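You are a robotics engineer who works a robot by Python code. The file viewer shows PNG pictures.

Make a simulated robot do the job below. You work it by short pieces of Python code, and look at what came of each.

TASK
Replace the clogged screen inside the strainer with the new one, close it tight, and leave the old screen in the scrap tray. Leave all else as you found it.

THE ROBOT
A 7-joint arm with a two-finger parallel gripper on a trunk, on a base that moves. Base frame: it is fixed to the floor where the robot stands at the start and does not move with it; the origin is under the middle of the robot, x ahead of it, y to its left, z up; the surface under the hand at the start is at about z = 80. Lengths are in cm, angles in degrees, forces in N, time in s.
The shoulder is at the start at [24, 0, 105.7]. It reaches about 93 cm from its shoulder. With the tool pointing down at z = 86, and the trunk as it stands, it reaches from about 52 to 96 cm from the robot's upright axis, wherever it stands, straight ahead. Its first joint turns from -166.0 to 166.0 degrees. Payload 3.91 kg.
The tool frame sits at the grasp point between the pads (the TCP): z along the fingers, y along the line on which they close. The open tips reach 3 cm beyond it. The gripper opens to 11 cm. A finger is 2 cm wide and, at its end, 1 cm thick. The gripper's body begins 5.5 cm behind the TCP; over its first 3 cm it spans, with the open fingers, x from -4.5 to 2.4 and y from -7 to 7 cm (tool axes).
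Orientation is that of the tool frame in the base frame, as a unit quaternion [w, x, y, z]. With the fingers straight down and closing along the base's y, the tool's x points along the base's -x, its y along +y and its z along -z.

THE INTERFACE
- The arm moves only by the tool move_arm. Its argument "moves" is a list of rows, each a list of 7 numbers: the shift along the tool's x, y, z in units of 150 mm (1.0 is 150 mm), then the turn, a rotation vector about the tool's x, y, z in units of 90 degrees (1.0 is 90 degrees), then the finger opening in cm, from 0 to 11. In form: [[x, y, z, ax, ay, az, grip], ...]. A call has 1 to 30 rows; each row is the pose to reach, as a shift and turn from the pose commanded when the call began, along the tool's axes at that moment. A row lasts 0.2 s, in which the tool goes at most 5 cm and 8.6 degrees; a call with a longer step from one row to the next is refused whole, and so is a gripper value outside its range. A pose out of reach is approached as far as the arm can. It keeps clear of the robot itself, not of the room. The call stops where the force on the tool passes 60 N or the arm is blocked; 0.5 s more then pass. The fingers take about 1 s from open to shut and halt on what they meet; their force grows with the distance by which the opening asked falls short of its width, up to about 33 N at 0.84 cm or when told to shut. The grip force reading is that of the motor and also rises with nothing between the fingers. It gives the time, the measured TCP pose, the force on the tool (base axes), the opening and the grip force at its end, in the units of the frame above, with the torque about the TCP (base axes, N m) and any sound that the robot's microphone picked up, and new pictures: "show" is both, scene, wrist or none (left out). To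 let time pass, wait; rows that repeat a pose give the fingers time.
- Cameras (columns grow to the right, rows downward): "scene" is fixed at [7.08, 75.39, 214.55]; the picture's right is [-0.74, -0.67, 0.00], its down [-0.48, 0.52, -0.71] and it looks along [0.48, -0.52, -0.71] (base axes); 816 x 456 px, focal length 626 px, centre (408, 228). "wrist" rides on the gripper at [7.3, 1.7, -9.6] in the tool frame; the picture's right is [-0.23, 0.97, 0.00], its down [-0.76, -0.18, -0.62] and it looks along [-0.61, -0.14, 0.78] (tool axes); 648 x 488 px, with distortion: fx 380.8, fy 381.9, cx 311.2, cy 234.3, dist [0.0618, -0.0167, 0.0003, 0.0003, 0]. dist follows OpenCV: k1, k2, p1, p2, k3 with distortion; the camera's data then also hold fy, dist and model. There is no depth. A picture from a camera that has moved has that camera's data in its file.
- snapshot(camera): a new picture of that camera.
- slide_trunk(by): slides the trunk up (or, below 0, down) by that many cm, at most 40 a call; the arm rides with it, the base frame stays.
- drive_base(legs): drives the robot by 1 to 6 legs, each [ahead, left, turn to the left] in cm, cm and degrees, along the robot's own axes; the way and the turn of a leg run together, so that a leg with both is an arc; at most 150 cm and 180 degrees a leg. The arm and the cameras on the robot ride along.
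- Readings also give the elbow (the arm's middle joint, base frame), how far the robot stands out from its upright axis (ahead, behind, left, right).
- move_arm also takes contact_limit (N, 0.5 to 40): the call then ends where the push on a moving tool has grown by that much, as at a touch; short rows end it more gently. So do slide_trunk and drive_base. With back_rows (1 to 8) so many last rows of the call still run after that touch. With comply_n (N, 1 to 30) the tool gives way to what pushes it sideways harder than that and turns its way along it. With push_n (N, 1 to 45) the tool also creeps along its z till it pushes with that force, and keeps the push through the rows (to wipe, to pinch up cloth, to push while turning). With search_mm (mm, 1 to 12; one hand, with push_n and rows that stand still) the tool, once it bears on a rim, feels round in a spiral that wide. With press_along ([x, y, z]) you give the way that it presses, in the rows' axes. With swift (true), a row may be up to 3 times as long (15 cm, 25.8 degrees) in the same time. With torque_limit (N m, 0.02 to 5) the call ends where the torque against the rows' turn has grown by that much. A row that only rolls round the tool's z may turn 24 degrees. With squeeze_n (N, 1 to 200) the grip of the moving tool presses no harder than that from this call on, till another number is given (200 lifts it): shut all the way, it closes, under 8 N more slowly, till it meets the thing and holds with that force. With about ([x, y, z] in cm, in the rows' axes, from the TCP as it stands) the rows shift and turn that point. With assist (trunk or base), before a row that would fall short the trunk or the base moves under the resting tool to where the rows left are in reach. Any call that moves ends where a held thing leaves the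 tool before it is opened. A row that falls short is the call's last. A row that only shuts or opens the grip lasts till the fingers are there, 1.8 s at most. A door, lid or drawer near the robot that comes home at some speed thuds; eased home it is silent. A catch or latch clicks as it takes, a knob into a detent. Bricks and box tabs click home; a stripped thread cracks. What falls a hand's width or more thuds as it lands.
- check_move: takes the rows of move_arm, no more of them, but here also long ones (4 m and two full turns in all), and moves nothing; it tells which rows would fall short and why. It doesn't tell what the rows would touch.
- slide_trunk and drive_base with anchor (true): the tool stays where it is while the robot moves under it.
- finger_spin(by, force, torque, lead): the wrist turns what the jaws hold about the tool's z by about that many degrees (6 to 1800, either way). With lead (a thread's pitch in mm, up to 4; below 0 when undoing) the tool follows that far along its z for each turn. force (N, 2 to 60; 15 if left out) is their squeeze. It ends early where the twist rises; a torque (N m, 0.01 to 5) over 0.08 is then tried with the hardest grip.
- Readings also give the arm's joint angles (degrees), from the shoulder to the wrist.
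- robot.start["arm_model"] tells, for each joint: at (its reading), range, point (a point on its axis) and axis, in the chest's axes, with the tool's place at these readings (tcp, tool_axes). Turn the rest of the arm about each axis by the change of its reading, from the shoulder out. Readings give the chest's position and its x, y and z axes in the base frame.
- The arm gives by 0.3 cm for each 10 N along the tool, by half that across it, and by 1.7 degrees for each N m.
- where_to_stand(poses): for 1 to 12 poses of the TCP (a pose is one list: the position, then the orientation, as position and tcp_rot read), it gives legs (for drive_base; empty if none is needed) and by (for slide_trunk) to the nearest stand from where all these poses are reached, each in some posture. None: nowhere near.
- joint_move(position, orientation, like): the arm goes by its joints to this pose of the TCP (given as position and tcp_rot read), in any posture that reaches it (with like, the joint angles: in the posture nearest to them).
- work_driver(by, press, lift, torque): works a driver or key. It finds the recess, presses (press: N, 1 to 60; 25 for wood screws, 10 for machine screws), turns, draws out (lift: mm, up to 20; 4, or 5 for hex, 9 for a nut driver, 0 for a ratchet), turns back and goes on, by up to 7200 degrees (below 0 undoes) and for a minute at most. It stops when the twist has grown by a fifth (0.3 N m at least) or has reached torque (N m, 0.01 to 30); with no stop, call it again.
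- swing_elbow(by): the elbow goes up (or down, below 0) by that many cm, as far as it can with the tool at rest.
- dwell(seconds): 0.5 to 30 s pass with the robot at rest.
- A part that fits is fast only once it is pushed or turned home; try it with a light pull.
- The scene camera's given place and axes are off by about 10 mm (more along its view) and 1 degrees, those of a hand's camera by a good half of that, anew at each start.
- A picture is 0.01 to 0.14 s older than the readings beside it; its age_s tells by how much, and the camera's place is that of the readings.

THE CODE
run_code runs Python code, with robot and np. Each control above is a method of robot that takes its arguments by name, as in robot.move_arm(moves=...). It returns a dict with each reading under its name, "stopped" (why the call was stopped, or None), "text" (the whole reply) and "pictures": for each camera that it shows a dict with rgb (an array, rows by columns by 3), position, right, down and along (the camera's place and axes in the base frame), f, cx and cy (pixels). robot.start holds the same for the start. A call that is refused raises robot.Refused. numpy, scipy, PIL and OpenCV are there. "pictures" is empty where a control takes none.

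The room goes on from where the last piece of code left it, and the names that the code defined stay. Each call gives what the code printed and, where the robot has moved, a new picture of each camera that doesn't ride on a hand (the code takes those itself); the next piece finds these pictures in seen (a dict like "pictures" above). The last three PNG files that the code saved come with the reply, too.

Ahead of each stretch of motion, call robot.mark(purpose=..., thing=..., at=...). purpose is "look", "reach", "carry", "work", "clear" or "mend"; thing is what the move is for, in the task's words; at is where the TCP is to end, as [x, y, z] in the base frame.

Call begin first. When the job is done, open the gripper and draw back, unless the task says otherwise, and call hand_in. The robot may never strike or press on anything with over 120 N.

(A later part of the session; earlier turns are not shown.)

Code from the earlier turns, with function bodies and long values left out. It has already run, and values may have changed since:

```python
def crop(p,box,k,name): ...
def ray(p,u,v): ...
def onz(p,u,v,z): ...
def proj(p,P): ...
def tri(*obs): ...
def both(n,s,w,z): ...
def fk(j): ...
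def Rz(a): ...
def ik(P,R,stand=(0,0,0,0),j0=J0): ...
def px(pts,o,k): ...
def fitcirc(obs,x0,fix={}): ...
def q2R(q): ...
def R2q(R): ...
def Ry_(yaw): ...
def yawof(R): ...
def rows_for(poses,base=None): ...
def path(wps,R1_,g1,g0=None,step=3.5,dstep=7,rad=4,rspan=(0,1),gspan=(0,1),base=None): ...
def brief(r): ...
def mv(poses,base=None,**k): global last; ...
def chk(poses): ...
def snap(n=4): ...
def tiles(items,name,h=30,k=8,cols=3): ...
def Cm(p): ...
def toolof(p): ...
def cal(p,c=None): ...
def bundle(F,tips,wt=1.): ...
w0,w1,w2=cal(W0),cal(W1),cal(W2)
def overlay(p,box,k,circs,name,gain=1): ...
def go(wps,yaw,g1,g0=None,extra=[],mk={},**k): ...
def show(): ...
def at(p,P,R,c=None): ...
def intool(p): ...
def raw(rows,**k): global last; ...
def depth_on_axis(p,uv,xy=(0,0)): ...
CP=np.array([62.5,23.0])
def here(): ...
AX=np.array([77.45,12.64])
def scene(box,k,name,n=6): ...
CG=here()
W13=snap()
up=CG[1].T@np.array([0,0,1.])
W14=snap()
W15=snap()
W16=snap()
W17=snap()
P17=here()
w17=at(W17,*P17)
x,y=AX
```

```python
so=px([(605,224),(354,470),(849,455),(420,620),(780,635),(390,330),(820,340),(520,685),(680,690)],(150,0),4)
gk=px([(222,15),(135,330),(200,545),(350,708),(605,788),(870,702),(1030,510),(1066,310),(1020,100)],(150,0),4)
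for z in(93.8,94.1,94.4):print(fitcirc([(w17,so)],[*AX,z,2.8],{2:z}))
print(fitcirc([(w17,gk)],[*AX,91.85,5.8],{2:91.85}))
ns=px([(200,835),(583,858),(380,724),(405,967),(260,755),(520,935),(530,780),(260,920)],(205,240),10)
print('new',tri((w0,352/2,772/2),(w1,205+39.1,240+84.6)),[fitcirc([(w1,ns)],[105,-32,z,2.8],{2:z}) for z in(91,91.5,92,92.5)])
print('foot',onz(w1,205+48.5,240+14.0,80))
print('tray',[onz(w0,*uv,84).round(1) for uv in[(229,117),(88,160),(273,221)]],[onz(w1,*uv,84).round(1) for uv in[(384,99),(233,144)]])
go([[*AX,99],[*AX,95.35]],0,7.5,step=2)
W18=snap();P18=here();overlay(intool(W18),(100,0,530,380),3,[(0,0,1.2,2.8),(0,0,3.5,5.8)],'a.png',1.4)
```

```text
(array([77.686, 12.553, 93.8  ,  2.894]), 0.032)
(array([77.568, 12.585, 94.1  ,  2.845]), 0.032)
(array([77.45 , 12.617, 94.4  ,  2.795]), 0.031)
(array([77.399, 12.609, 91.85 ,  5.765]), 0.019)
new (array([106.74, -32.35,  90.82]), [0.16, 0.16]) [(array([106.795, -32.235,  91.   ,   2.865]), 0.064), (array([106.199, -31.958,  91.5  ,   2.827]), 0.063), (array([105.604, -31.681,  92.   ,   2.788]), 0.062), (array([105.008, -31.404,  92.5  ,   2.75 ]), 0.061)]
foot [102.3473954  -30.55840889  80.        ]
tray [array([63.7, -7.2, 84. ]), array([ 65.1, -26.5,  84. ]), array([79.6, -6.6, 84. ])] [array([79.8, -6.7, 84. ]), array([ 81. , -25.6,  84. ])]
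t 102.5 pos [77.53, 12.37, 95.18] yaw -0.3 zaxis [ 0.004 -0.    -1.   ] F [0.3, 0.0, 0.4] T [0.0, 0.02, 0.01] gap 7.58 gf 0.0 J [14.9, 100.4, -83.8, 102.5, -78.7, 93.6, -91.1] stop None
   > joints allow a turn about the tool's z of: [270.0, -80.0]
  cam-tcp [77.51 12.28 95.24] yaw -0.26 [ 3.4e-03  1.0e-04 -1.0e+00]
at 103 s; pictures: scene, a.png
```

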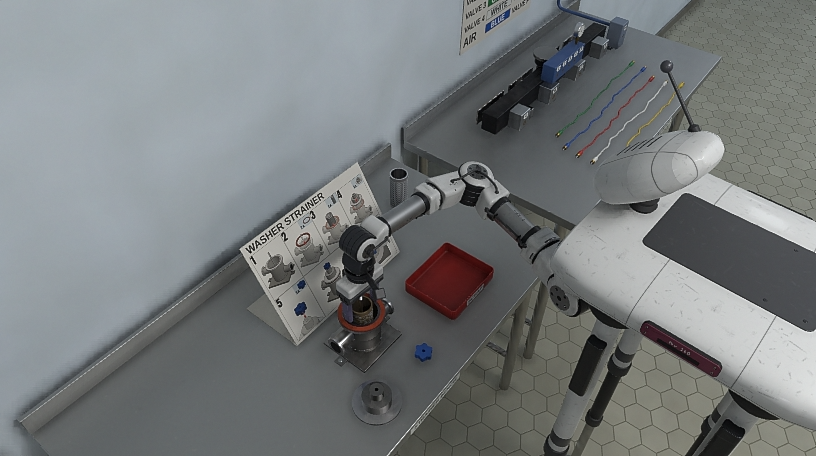

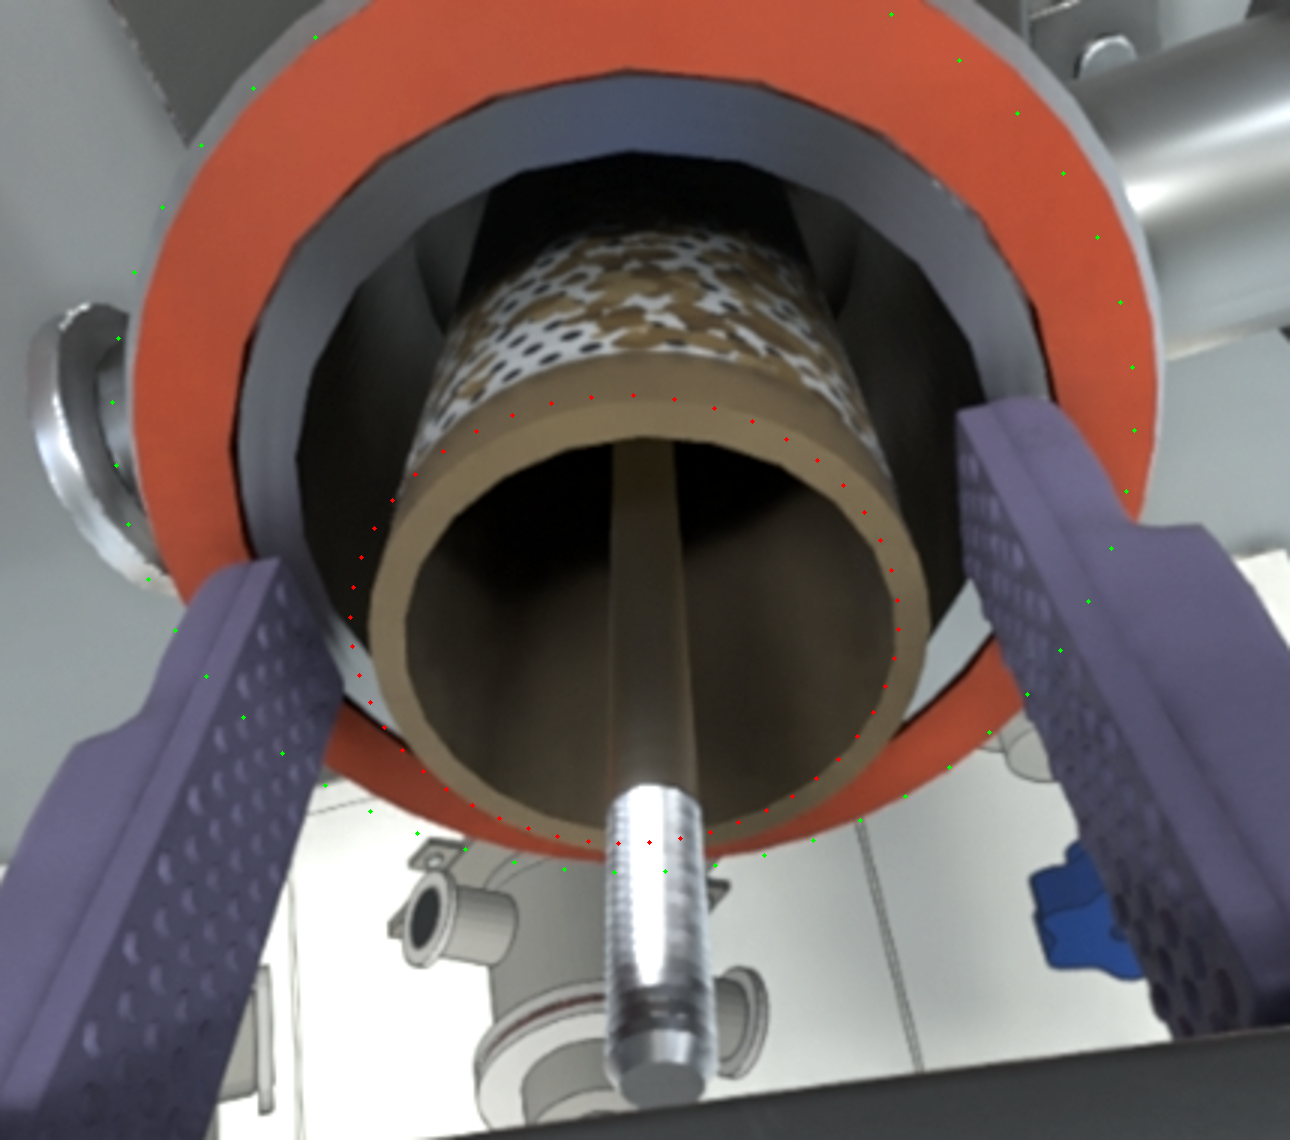

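```python
so2=px([(650,398),(370,635),(929,620),(420,755),(860,775),(400,525),(880,490),(560,838),(740,842),(500,435),(790,428)],(100,0),3)
c,e=fitcirc([(intool(W18),so2)],[0,0,1,2.8],{3:2.8});print(c,e)
raw([[c[0]*.7,c[1],0,0,0,0,6.8],[c[0]*.7,c[1],0,0,0,0,0]],squeeze_n=18)
SG=here();W19=snap();overlay(intool(W19),(100,0,530,380),3,[(0,0,c[2],2.8),(0,0,3.4,5.77)],'a.png',1.4)
```

```text
[0.025 0.275 0.965 2.8  ] 0.021
t 103.8 pos [77.42, 12.64, 95.48] yaw -0.3 zaxis [ 0.004 -0.    -1.   ] F [0.6, -0.5, -0.1] T [0.01, 0.03, 0.01] gap 5.54 gf 15.2 J [14.4, 100.5, -83.8, 102.2, -78.6, 93.7, -90.9] stop None
   > joints allow a turn about the tool's z of: [270.0, -80.0]
  cam-tcp [77.45 12.7  95.35] yaw -0.20 [ 4.3e-03  4.0e-04 -1.0e+00]
at 104 s; pictures: scene, a.png
```

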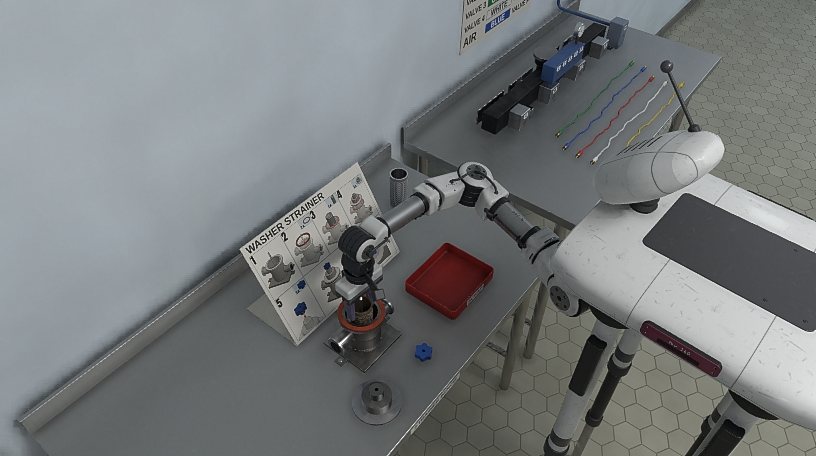

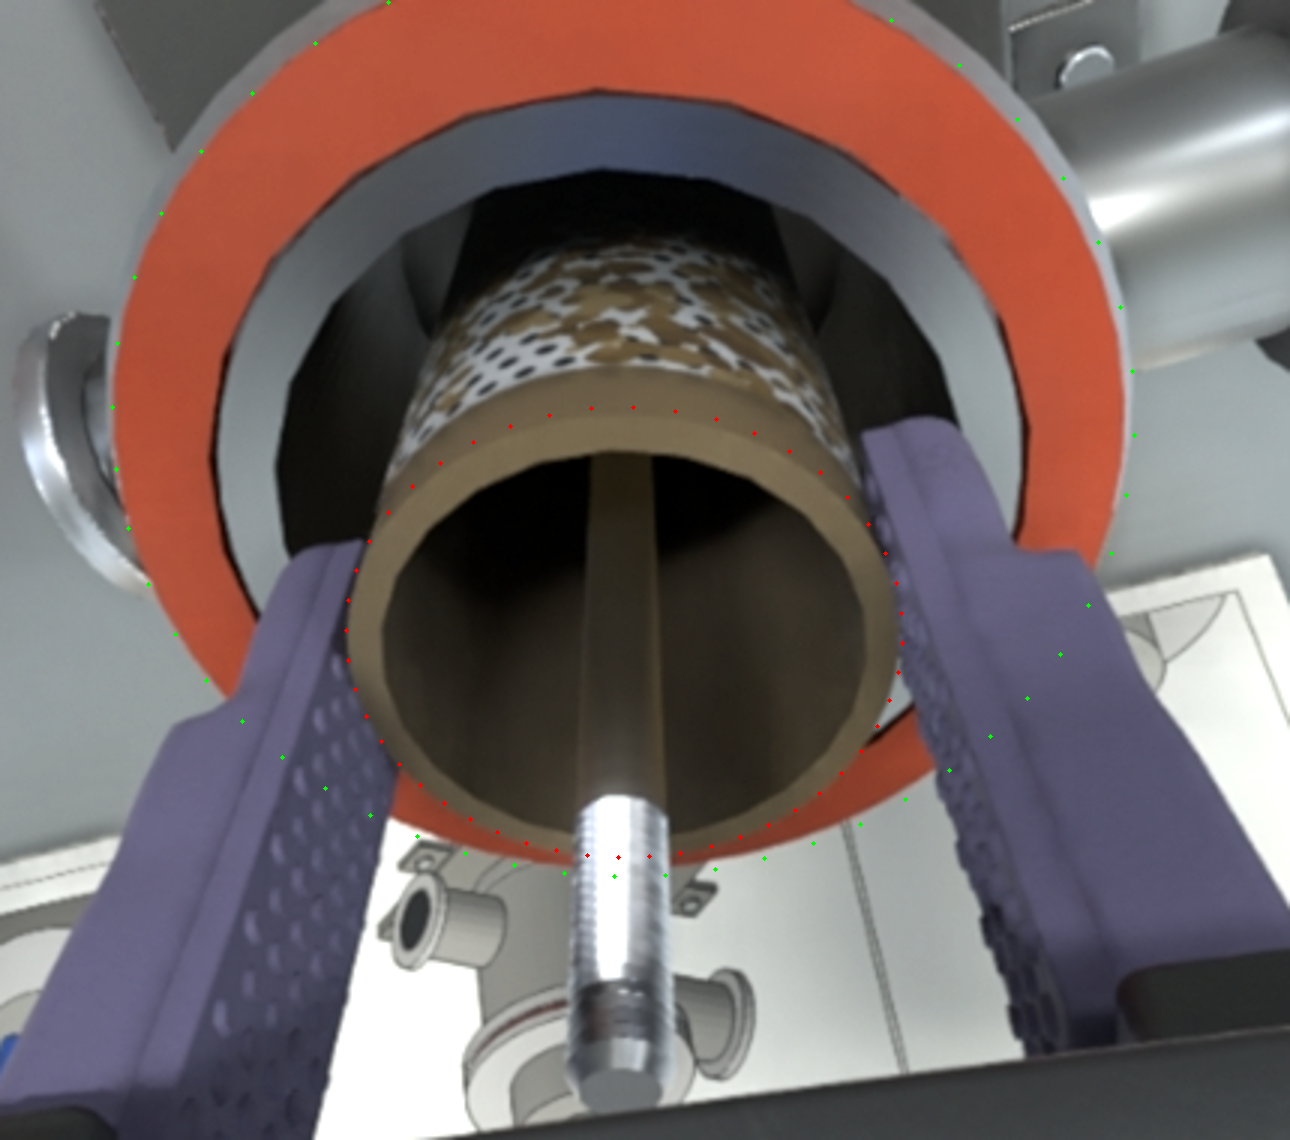

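```python
TP=np.array([72.4,-16.5])
chk(path([[*AX,116],[*TP,116],[*TP,92.5]],Ry_(-25),0,rad=[(1,4),(8,10)]))
robot.mark(purpose='carry',thing='old screen',at=[*TP,93])
up=SG[1].T@np.array([0,0,1.])
r=raw([[*(up*z),0,0,0,0] for z in(.3,.8,1.5,2.2)],contact_limit=10)
if not r['stopped']:
    go([[*AX,114.8]],0,0,step=2.5)
W20=snap();P20=here();overlay(intool(W20),(100,0,530,380),3,[(0,0,c[2],2.8)],'a.png',1.4)
scene((310,200,420,385),6,'c.png');
```

```text
every row is in reach
t 105.3 pos [77.33, 12.76, 97.58] yaw -0.3 zaxis [ 0.004 -0.    -1.   ] F [-0.3, -0.3, -1.2] T [-0.01, -0.01, 0.01] gap 5.51 gf 15.4 J [14.1, 102.1, -82.0, 101.1, -76.8, 95.3, -91.2] stop None
   > joints allow a turn about the tool's z of: [270.0, -80.0]
  cam-tcp [77.37 12.75 97.56] yaw -0.21 [ 3.6e-03 -2.0e-04 -1.0e+00]
t 107.4 pos [77.55, 12.79, 114.68] yaw -0.2 zaxis [-0.004 -0.004 -1.   ] F [-0.4, 0.8, -1.1] T [0.04, 0.01, 0.03] gap 5.51 gf 15.2 J [9.8, 114.7, -71.1, 84.5, -65.6, 109.7, -96.5] stop None
   > joints allow a turn about the tool's z of: [270.0, -70.0]
  cam-tcp [ 77.54  12.81 114.78] yaw -0.12 [-0.003  -0.0035 -1.    ]
at 107 s; pictures: scene, a.png, c.png
```

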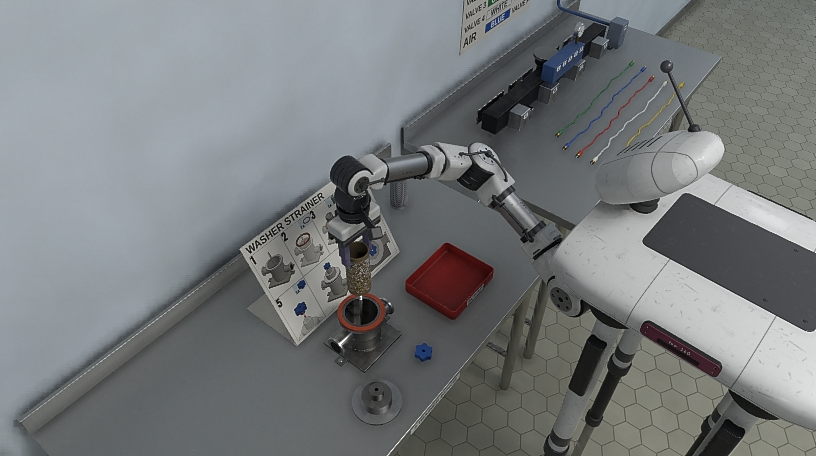

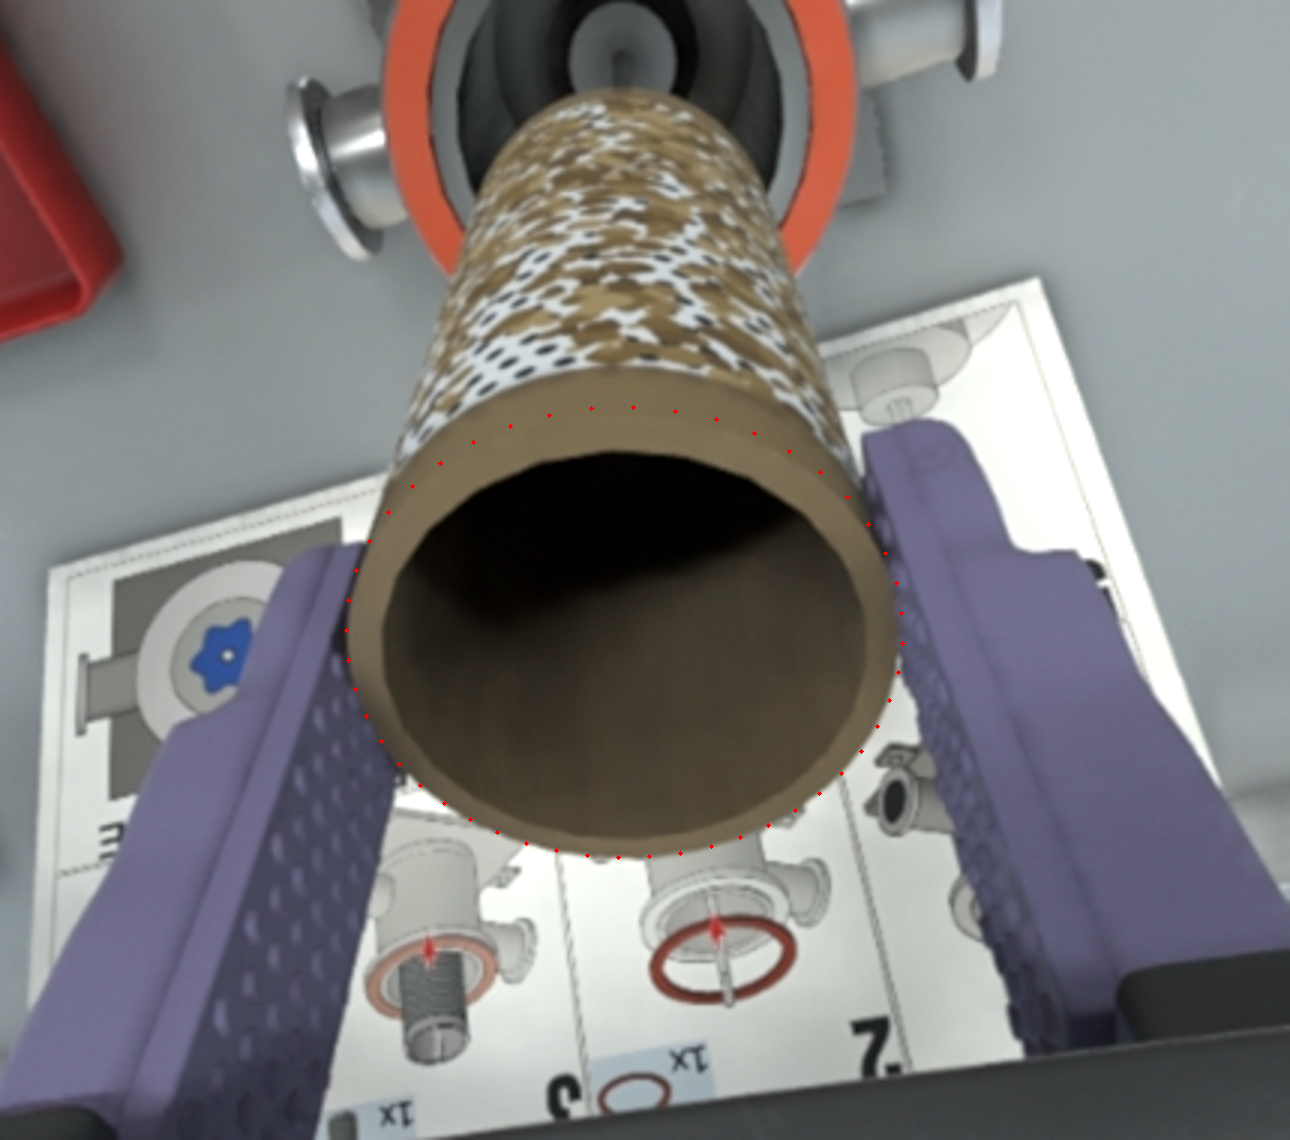

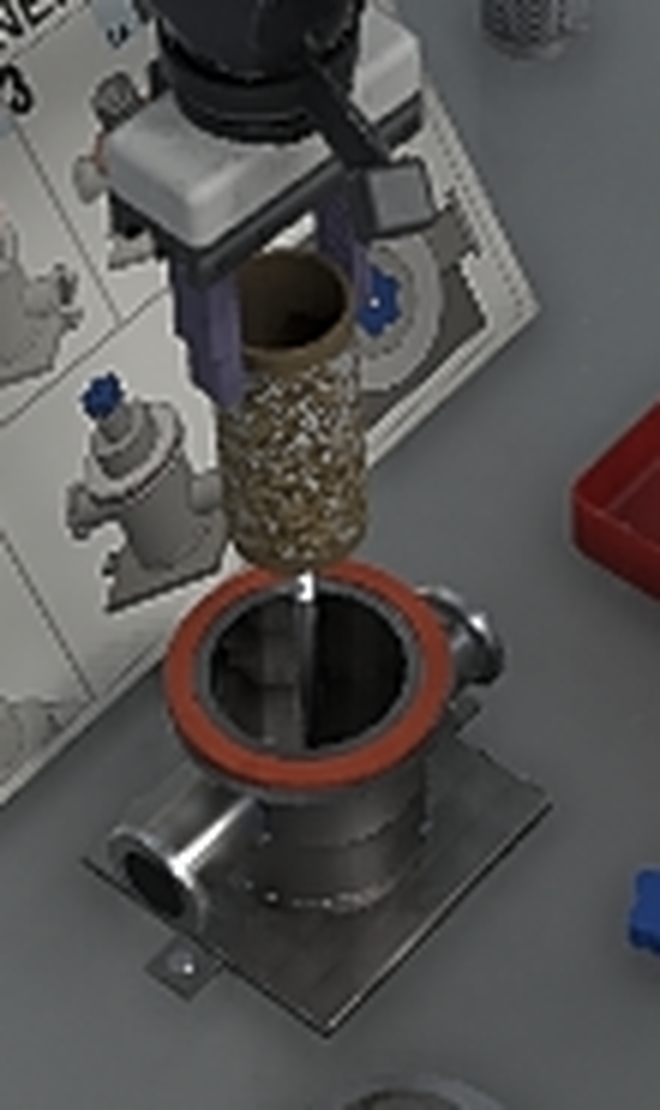

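```python
sb=px([(620,87),(560,98),(680,96),(510,135),(730,135)],(100,0),3)
print(fitcirc([(intool(W20),sb)],[-.05,0,12,2.8],{0:-.05,1:0,3:2.8}))
w20=at(W20,*P20);x,y=AX
overlay(w20,(210,0,410,100),6,[(x,y,83,2.3),(x,y,91.85,5.77)],'a.png',2.2)
```

```text
(array([-0.05 ,  0.   , 13.981,  2.8  ]), 0.05)
at 107 s; pictures: a.png
```

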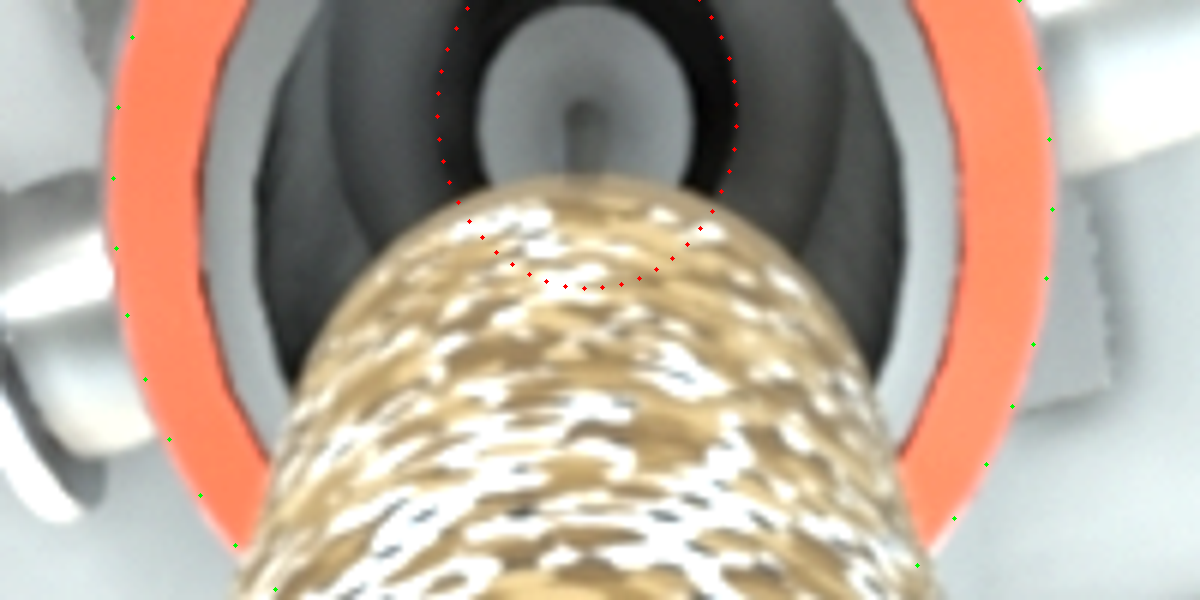

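```python
go([[*AX,116],[*TP,116],[*TP,95.6]],-25,0,rad=[(1,4),(12,10)],rspan=(.05,.8))
raw([[0,0,z,0,0,0,0] for z in np.r_[.4,.8,np.arange(1.0,3.81,.2)]],contact_limit=3)
W21=snap();P21=here();overlay(intool(W21),(0,0,648,488),2,[(0,0,c[2],2.8)],'a.png',1.4)
scene((390,200,510,330),7,'c.png');
```

```text
t 110.9 pos [72.44, -16.58, 95.75] yaw -24.8 zaxis [ 0.002 -0.    -1.   ] F [0.1, 0.1, -1.5] T [-0.02, 0.04, 0.01] gap 5.51 gf 15.3 J [65.2, 98.4, -75.3, 131.8, -74.1, 95.1, -86.7] stop None
   > joints allow a turn about the tool's z of: [160.0, -90.0]
  cam-tcp [ 72.43 -16.57  95.71] yaw -24.72 [ 0.0019 -0.0013 -1.    ]
t 113.2 pos [72.35, -16.49, 93.67] yaw -24.8 zaxis [ 0.003 -0.003 -1.   ] F [-0.6, -0.7, 0.2] T [0.0, -0.01, 0.0] gap 5.51 gf 15.6 J [65.3, 97.1, -78.2, 132.8, -76.9, 93.7, -86.5] stop stopped in row 9: the force on the tool changed by as much as was asked; the commanded pose now lies on the row's line, as far along as the tool got
   > joints allow a turn about the tool's z of: [190.0, -80.0]
   > stopped in row 9: the force on the tool changed by as much as was asked; the commanded pose now lies on the row's line, as far along as the tool got
  cam-tcp [ 72.43 -16.55  93.69] yaw -24.72 [ 0.0039 -0.002  -1.    ]
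at 113 s; pictures: scene, a.png, c.png
```

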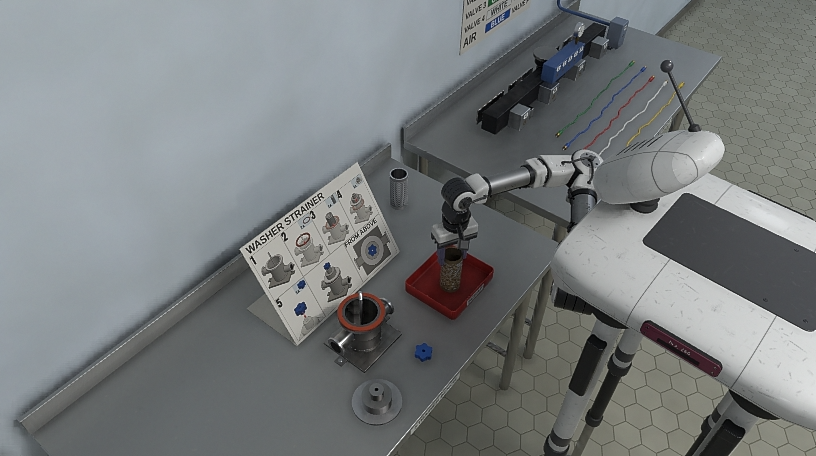

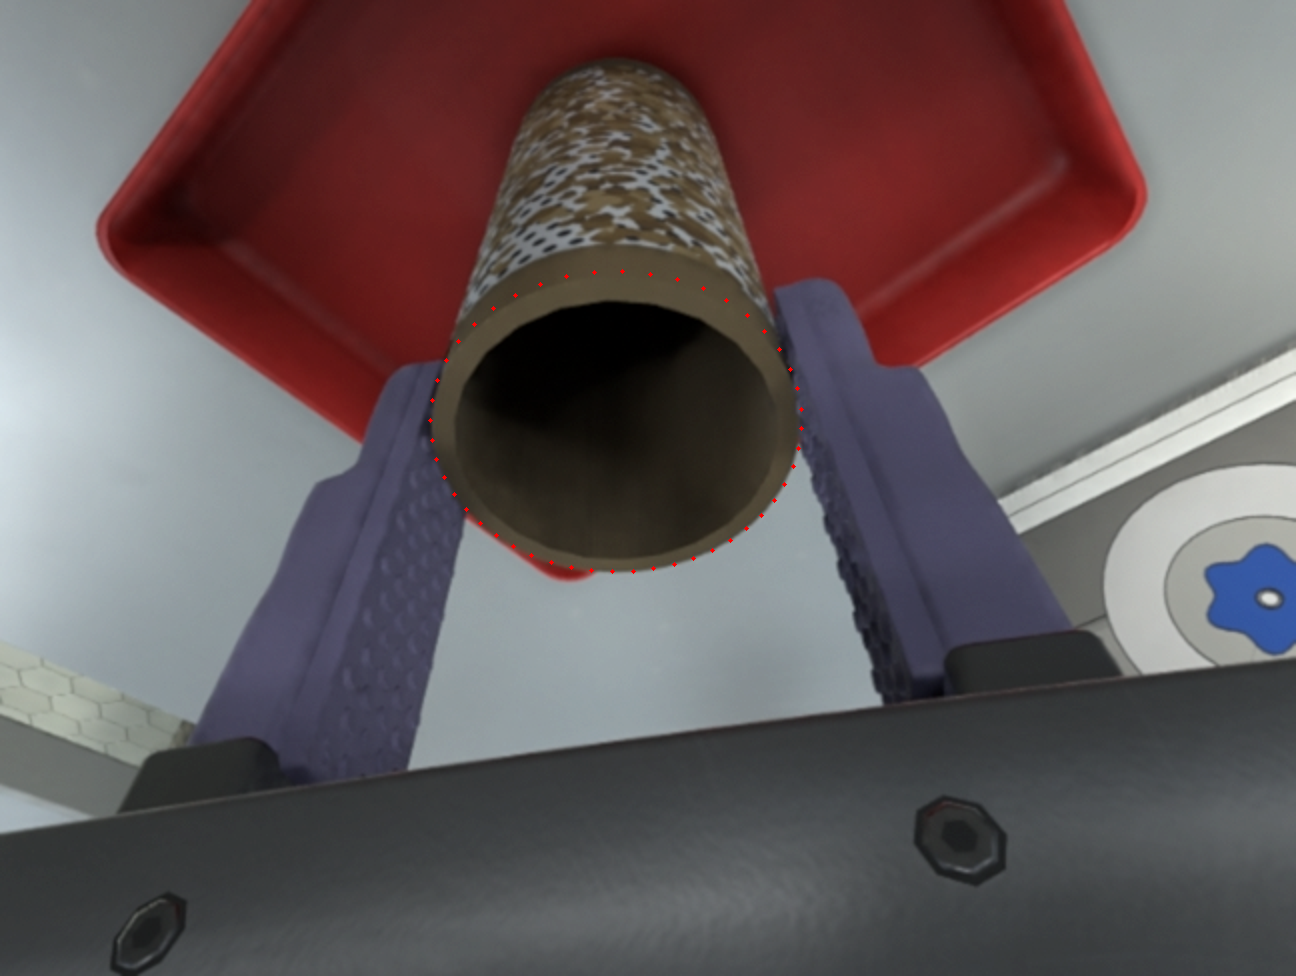

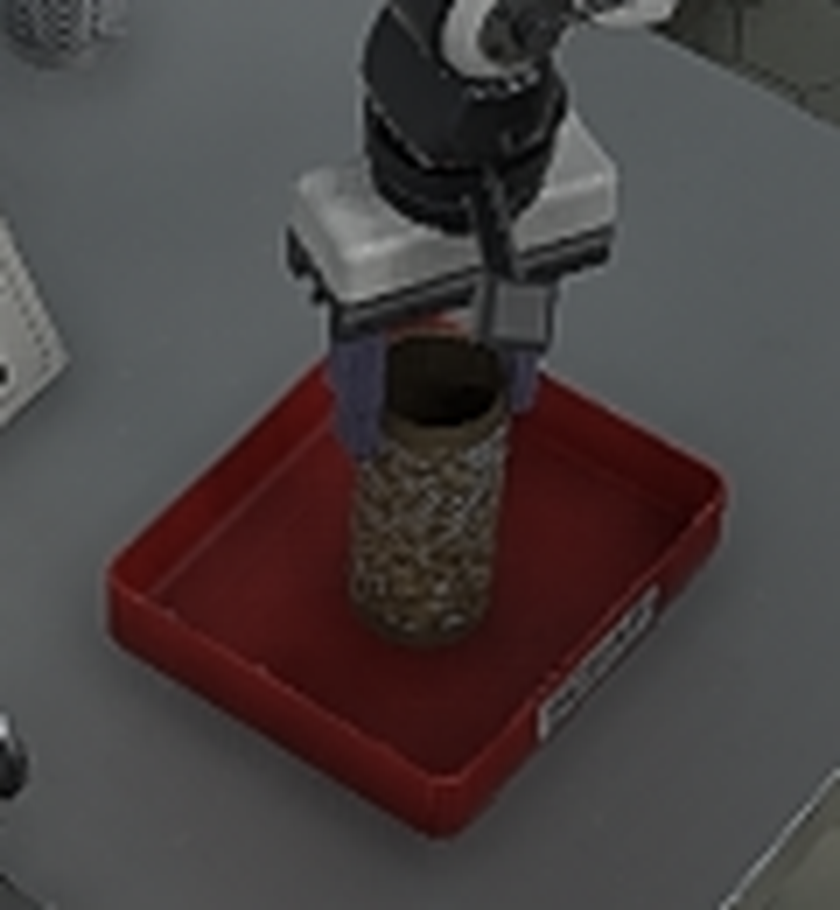

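```python
NP=np.array([105.1,-31.6])
robot.mark(purpose='clear',thing='old screen',at=[*TP,100])
raw([[0,0,0,0,0,0,7.8]])
chk(path([[*TP,103],[*NP,103],[*NP,93.3]],Ry_(-30),8,rad=[(5,6),(6,3)]))
robot.mark(purpose='reach',thing='new screen',at=[*NP,93.35])
go([[*TP,102.5],[*NP,102.5],[*NP,98.8]],-30,8,7.8,rad=[(5,6),(7,3)])
W22=snap();P22=here();w22=at(W22,*P22)
overlay(w22,(100,0,530,380),3,[(*NP,92.4,2.8),(*NP,80,2.8)],'a.png',1.4)
```

```text
t 114.0 pos [72.35, -16.49, 93.67] yaw -24.8 zaxis [ 0.002 -0.    -1.   ] F [-0.4, 0.2, -0.8] T [0.03, 0.02, -0.01] gap 7.83 gf 0.1 J [65.3, 97.1, -78.2, 132.8, -76.9, 93.7, -86.5] stop None
   > mean force: [0.12, 0.21, 0.17]
   > joints allow a turn about the tool's z of: [190.0, -80.0]
  cam-tcp [ 72.43 -16.54  93.69] yaw -24.72 [ 3.1e-03 -8.0e-04 -1.0e+00]
every row is in reach
t 117.4 pos [104.93, -31.57, 98.73] yaw -30.1 zaxis [-0.004 -0.001 -1.   ] F [-0.1, -0.4, 0.3] T [0.03, 0.0, -0.01] gap 7.83 gf 0.0 J [33.7, 100.6, -86.6, 43.1, -85.2, 100.2, -139.5] stop None
   > joints allow a turn about the tool's z of: [310.0, -30.0]
  cam-tcp [104.95 -31.6   98.76] yaw -30.11 [-3.7e-03 -6.0e-04 -1.0e+00]
at 117 s; pictures: scene, a.png
```

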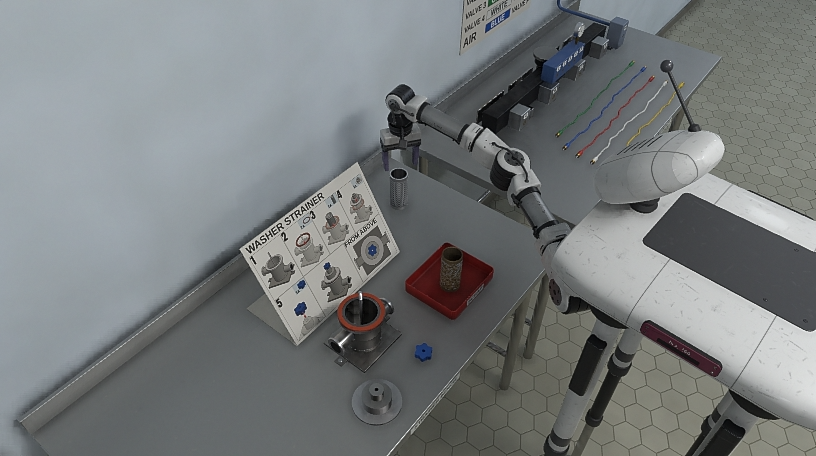

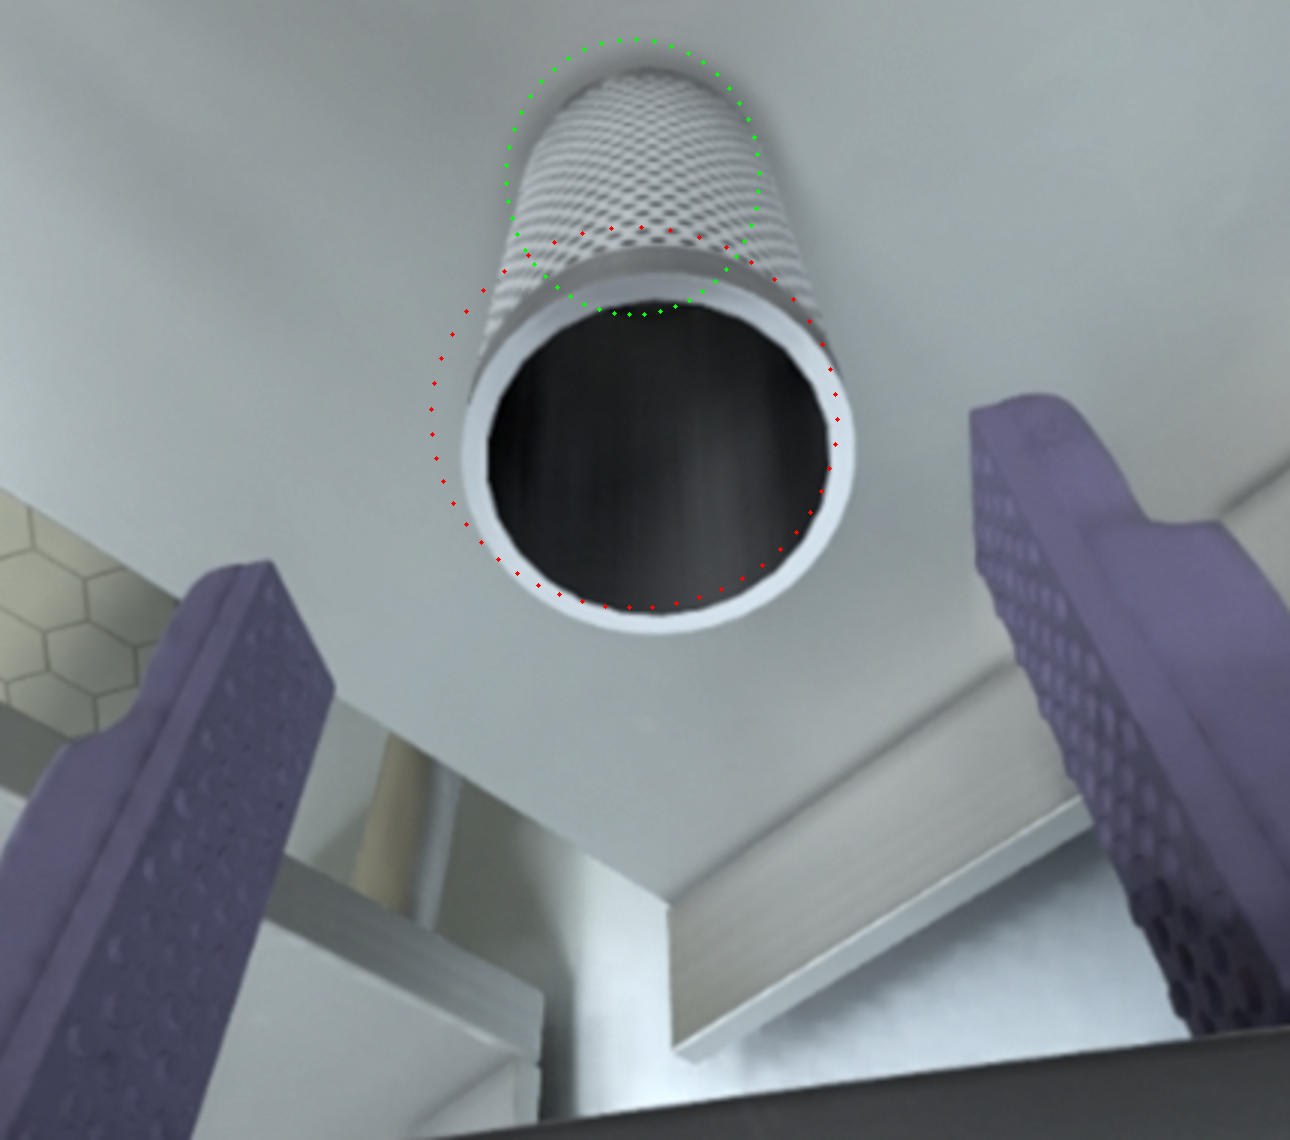

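```python
n2=px([(655,272),(462,455),(856,445),(660,634),(520,580),(800,575),(520,328),(790,322)],(100,0),3)
cn,e=fitcirc([(w22,n2)],[*NP,92.4,2.8],{3:2.8});print(cn,e,fitcirc([(w22,n2)],[*NP,92.4,2.8],{2:92.4}),fitcirc([(w22,n2),(w1,ns)],[*NP,92.4,2.8]))
NP=cn[:2].copy();NZ=cn[2]
robot.mark(purpose='reach',thing='new screen',at=[*NP,NZ+.95])
go([[*NP,96.6],[*NP,NZ+.95]],-30,7.8,step=2,rad=1)
W23=snap();P23=here();overlay(intool(W23),(100,0,530,380),3,[(0,0,.95,2.8),(0,0,13.4,2.8)],'a.png',1.4)
```

```text
[105.785 -31.775  92.196   2.8  ] 0.022 (array([105.705, -31.706,  92.4  ,   2.762]), 0.021) (array([105.984, -31.902,  91.682,   2.854]), 0.07)
t 118.9 pos [105.71, -31.93, 93.17] yaw -30.3 zaxis [ 0.003  0.005 -1.   ] F [0.4, 0.7, 0.4] T [0.0, 0.02, 0.02] gap 7.83 gf 0.1 J [33.8, 96.2, -88.2, 43.5, -86.8, 95.4, -139.7] stop None
   > joints allow a turn about the tool's z of: [310.0, -30.0]
  cam-tcp [105.74 -31.98  93.23] yaw -30.22 [ 0.0036  0.004  -1.    ]
at 119 s; pictures: scene, a.png
```

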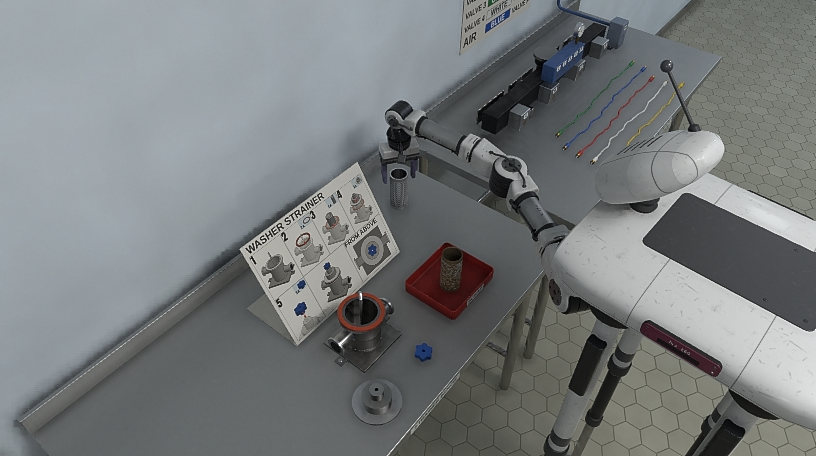

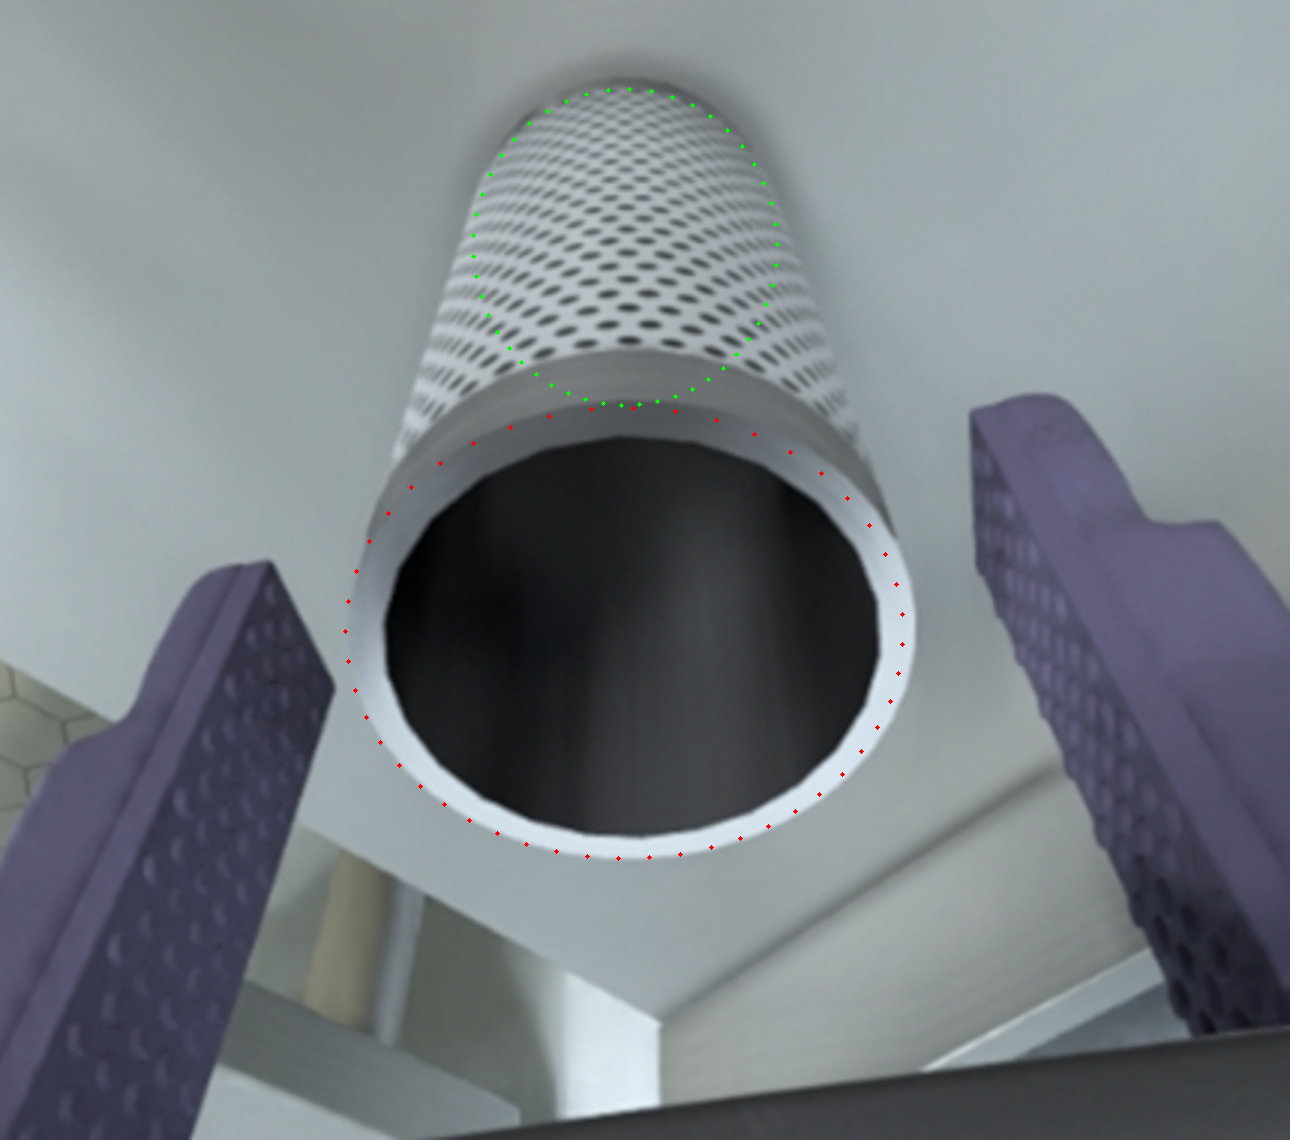

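```python
n3=px([(630,400),(348,630),(916,620),(630,858),(420,788),(845,785),(372,540),(895,540),(480,438),(780,435)],(100,0),3)
c3,e=fitcirc([(intool(W23),n3)],[0,0,1,2.8],{3:2.8});print(c3,e)
raw([[.15,.1,-.1,0,0,0,6.8],[.15,.1,-.1,0,0,0,0]],squeeze_n=18)
W24=snap();P24=here();overlay(intool(W24),(100,0,530,380),2,[(0,0,.95,2.8),(0,0,13.4,2.8)],'a.png',1.4)
wp=[[*NP,99],[86,-24,112],[AX[0]+1,-2,116.5],[*AX,116.5],[*AX,114.3]]
chk(path(wp,Ry_(0),0,rad=[(4,5),(9,9),(8,6),(4,2)],rspan=(.3,.9)))
```

```text
[0.123 0.106 0.779 2.8  ] 0.021
t 120.5 pos [105.73, -31.77, 93.17] yaw -30.3 zaxis [ 0.003  0.005 -1.   ] F [-1.0, 0.0, 0.6] T [-0.02, 0.03, -0.04] gap 5.49 gf 16.6 J [33.8, 96.2, -88.2, 43.6, -86.8, 95.5, -139.5] stop None
   > joints allow a turn about the tool's z of: [310.0, -30.0]
  cam-tcp [105.72 -31.83  93.15] yaw -30.17 [ 0.0029  0.0049 -1.    ]
every row is in reach
at 121 s; pictures: scene, a.png
```

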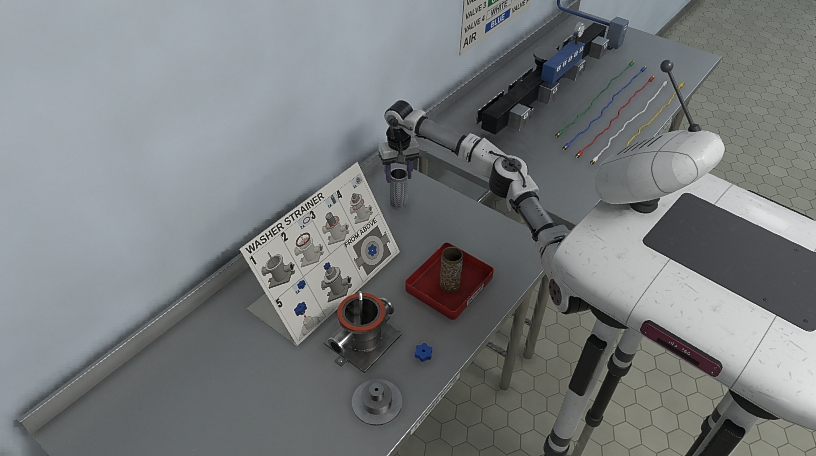

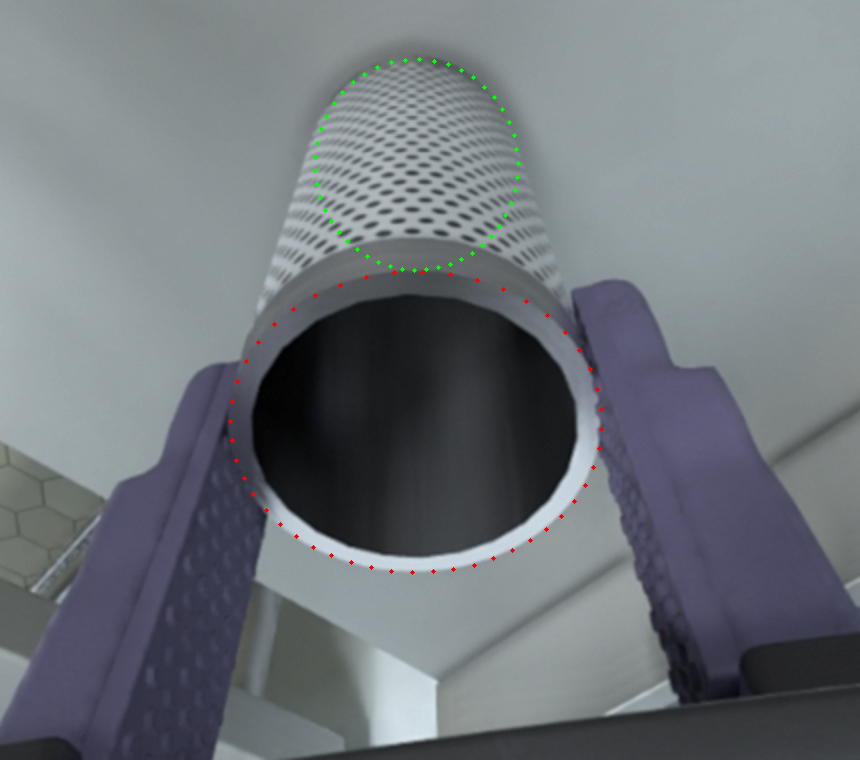

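```python
robot.mark(purpose='carry',thing='new screen',at=[*AX,95.3])
go(wp,0,0,rad=[(4,5),(9,9),(8,6),(4,2)],rspan=(.3,.9))
W25=snap();P25=here();w25=at(W25,*P25);x,y=AX
overlay(w25,(100,0,530,380),3,[(x,y,83,1.7),(x,y,91.85,5.77),(x,y,P25[0][2]-.9,2.8),(x,y,P25[0][2]-13.3,2.8)],'a.png',1.4)
scene((310,200,420,385),6,'c.png');
```

```text
t 125.3 pos [77.64, 12.3, 114.17] yaw 0.2 zaxis [ 0.002 -0.008 -1.   ] F [1.0, 1.0, -1.7] T [-0.02, -0.01, -0.04] gap 5.49 gf 16.4 J [11.7, 117.2, -74.0, 85.8, -63.1, 106.5, -98.2] stop None
   > joints allow a turn about the tool's z of: [270.0, -70.0]
  cam-tcp [ 77.63  12.36 114.18] yaw 0.29 [ 0.0025 -0.0075 -1.    ]
at 125 s; pictures: scene, a.png, c.png
```

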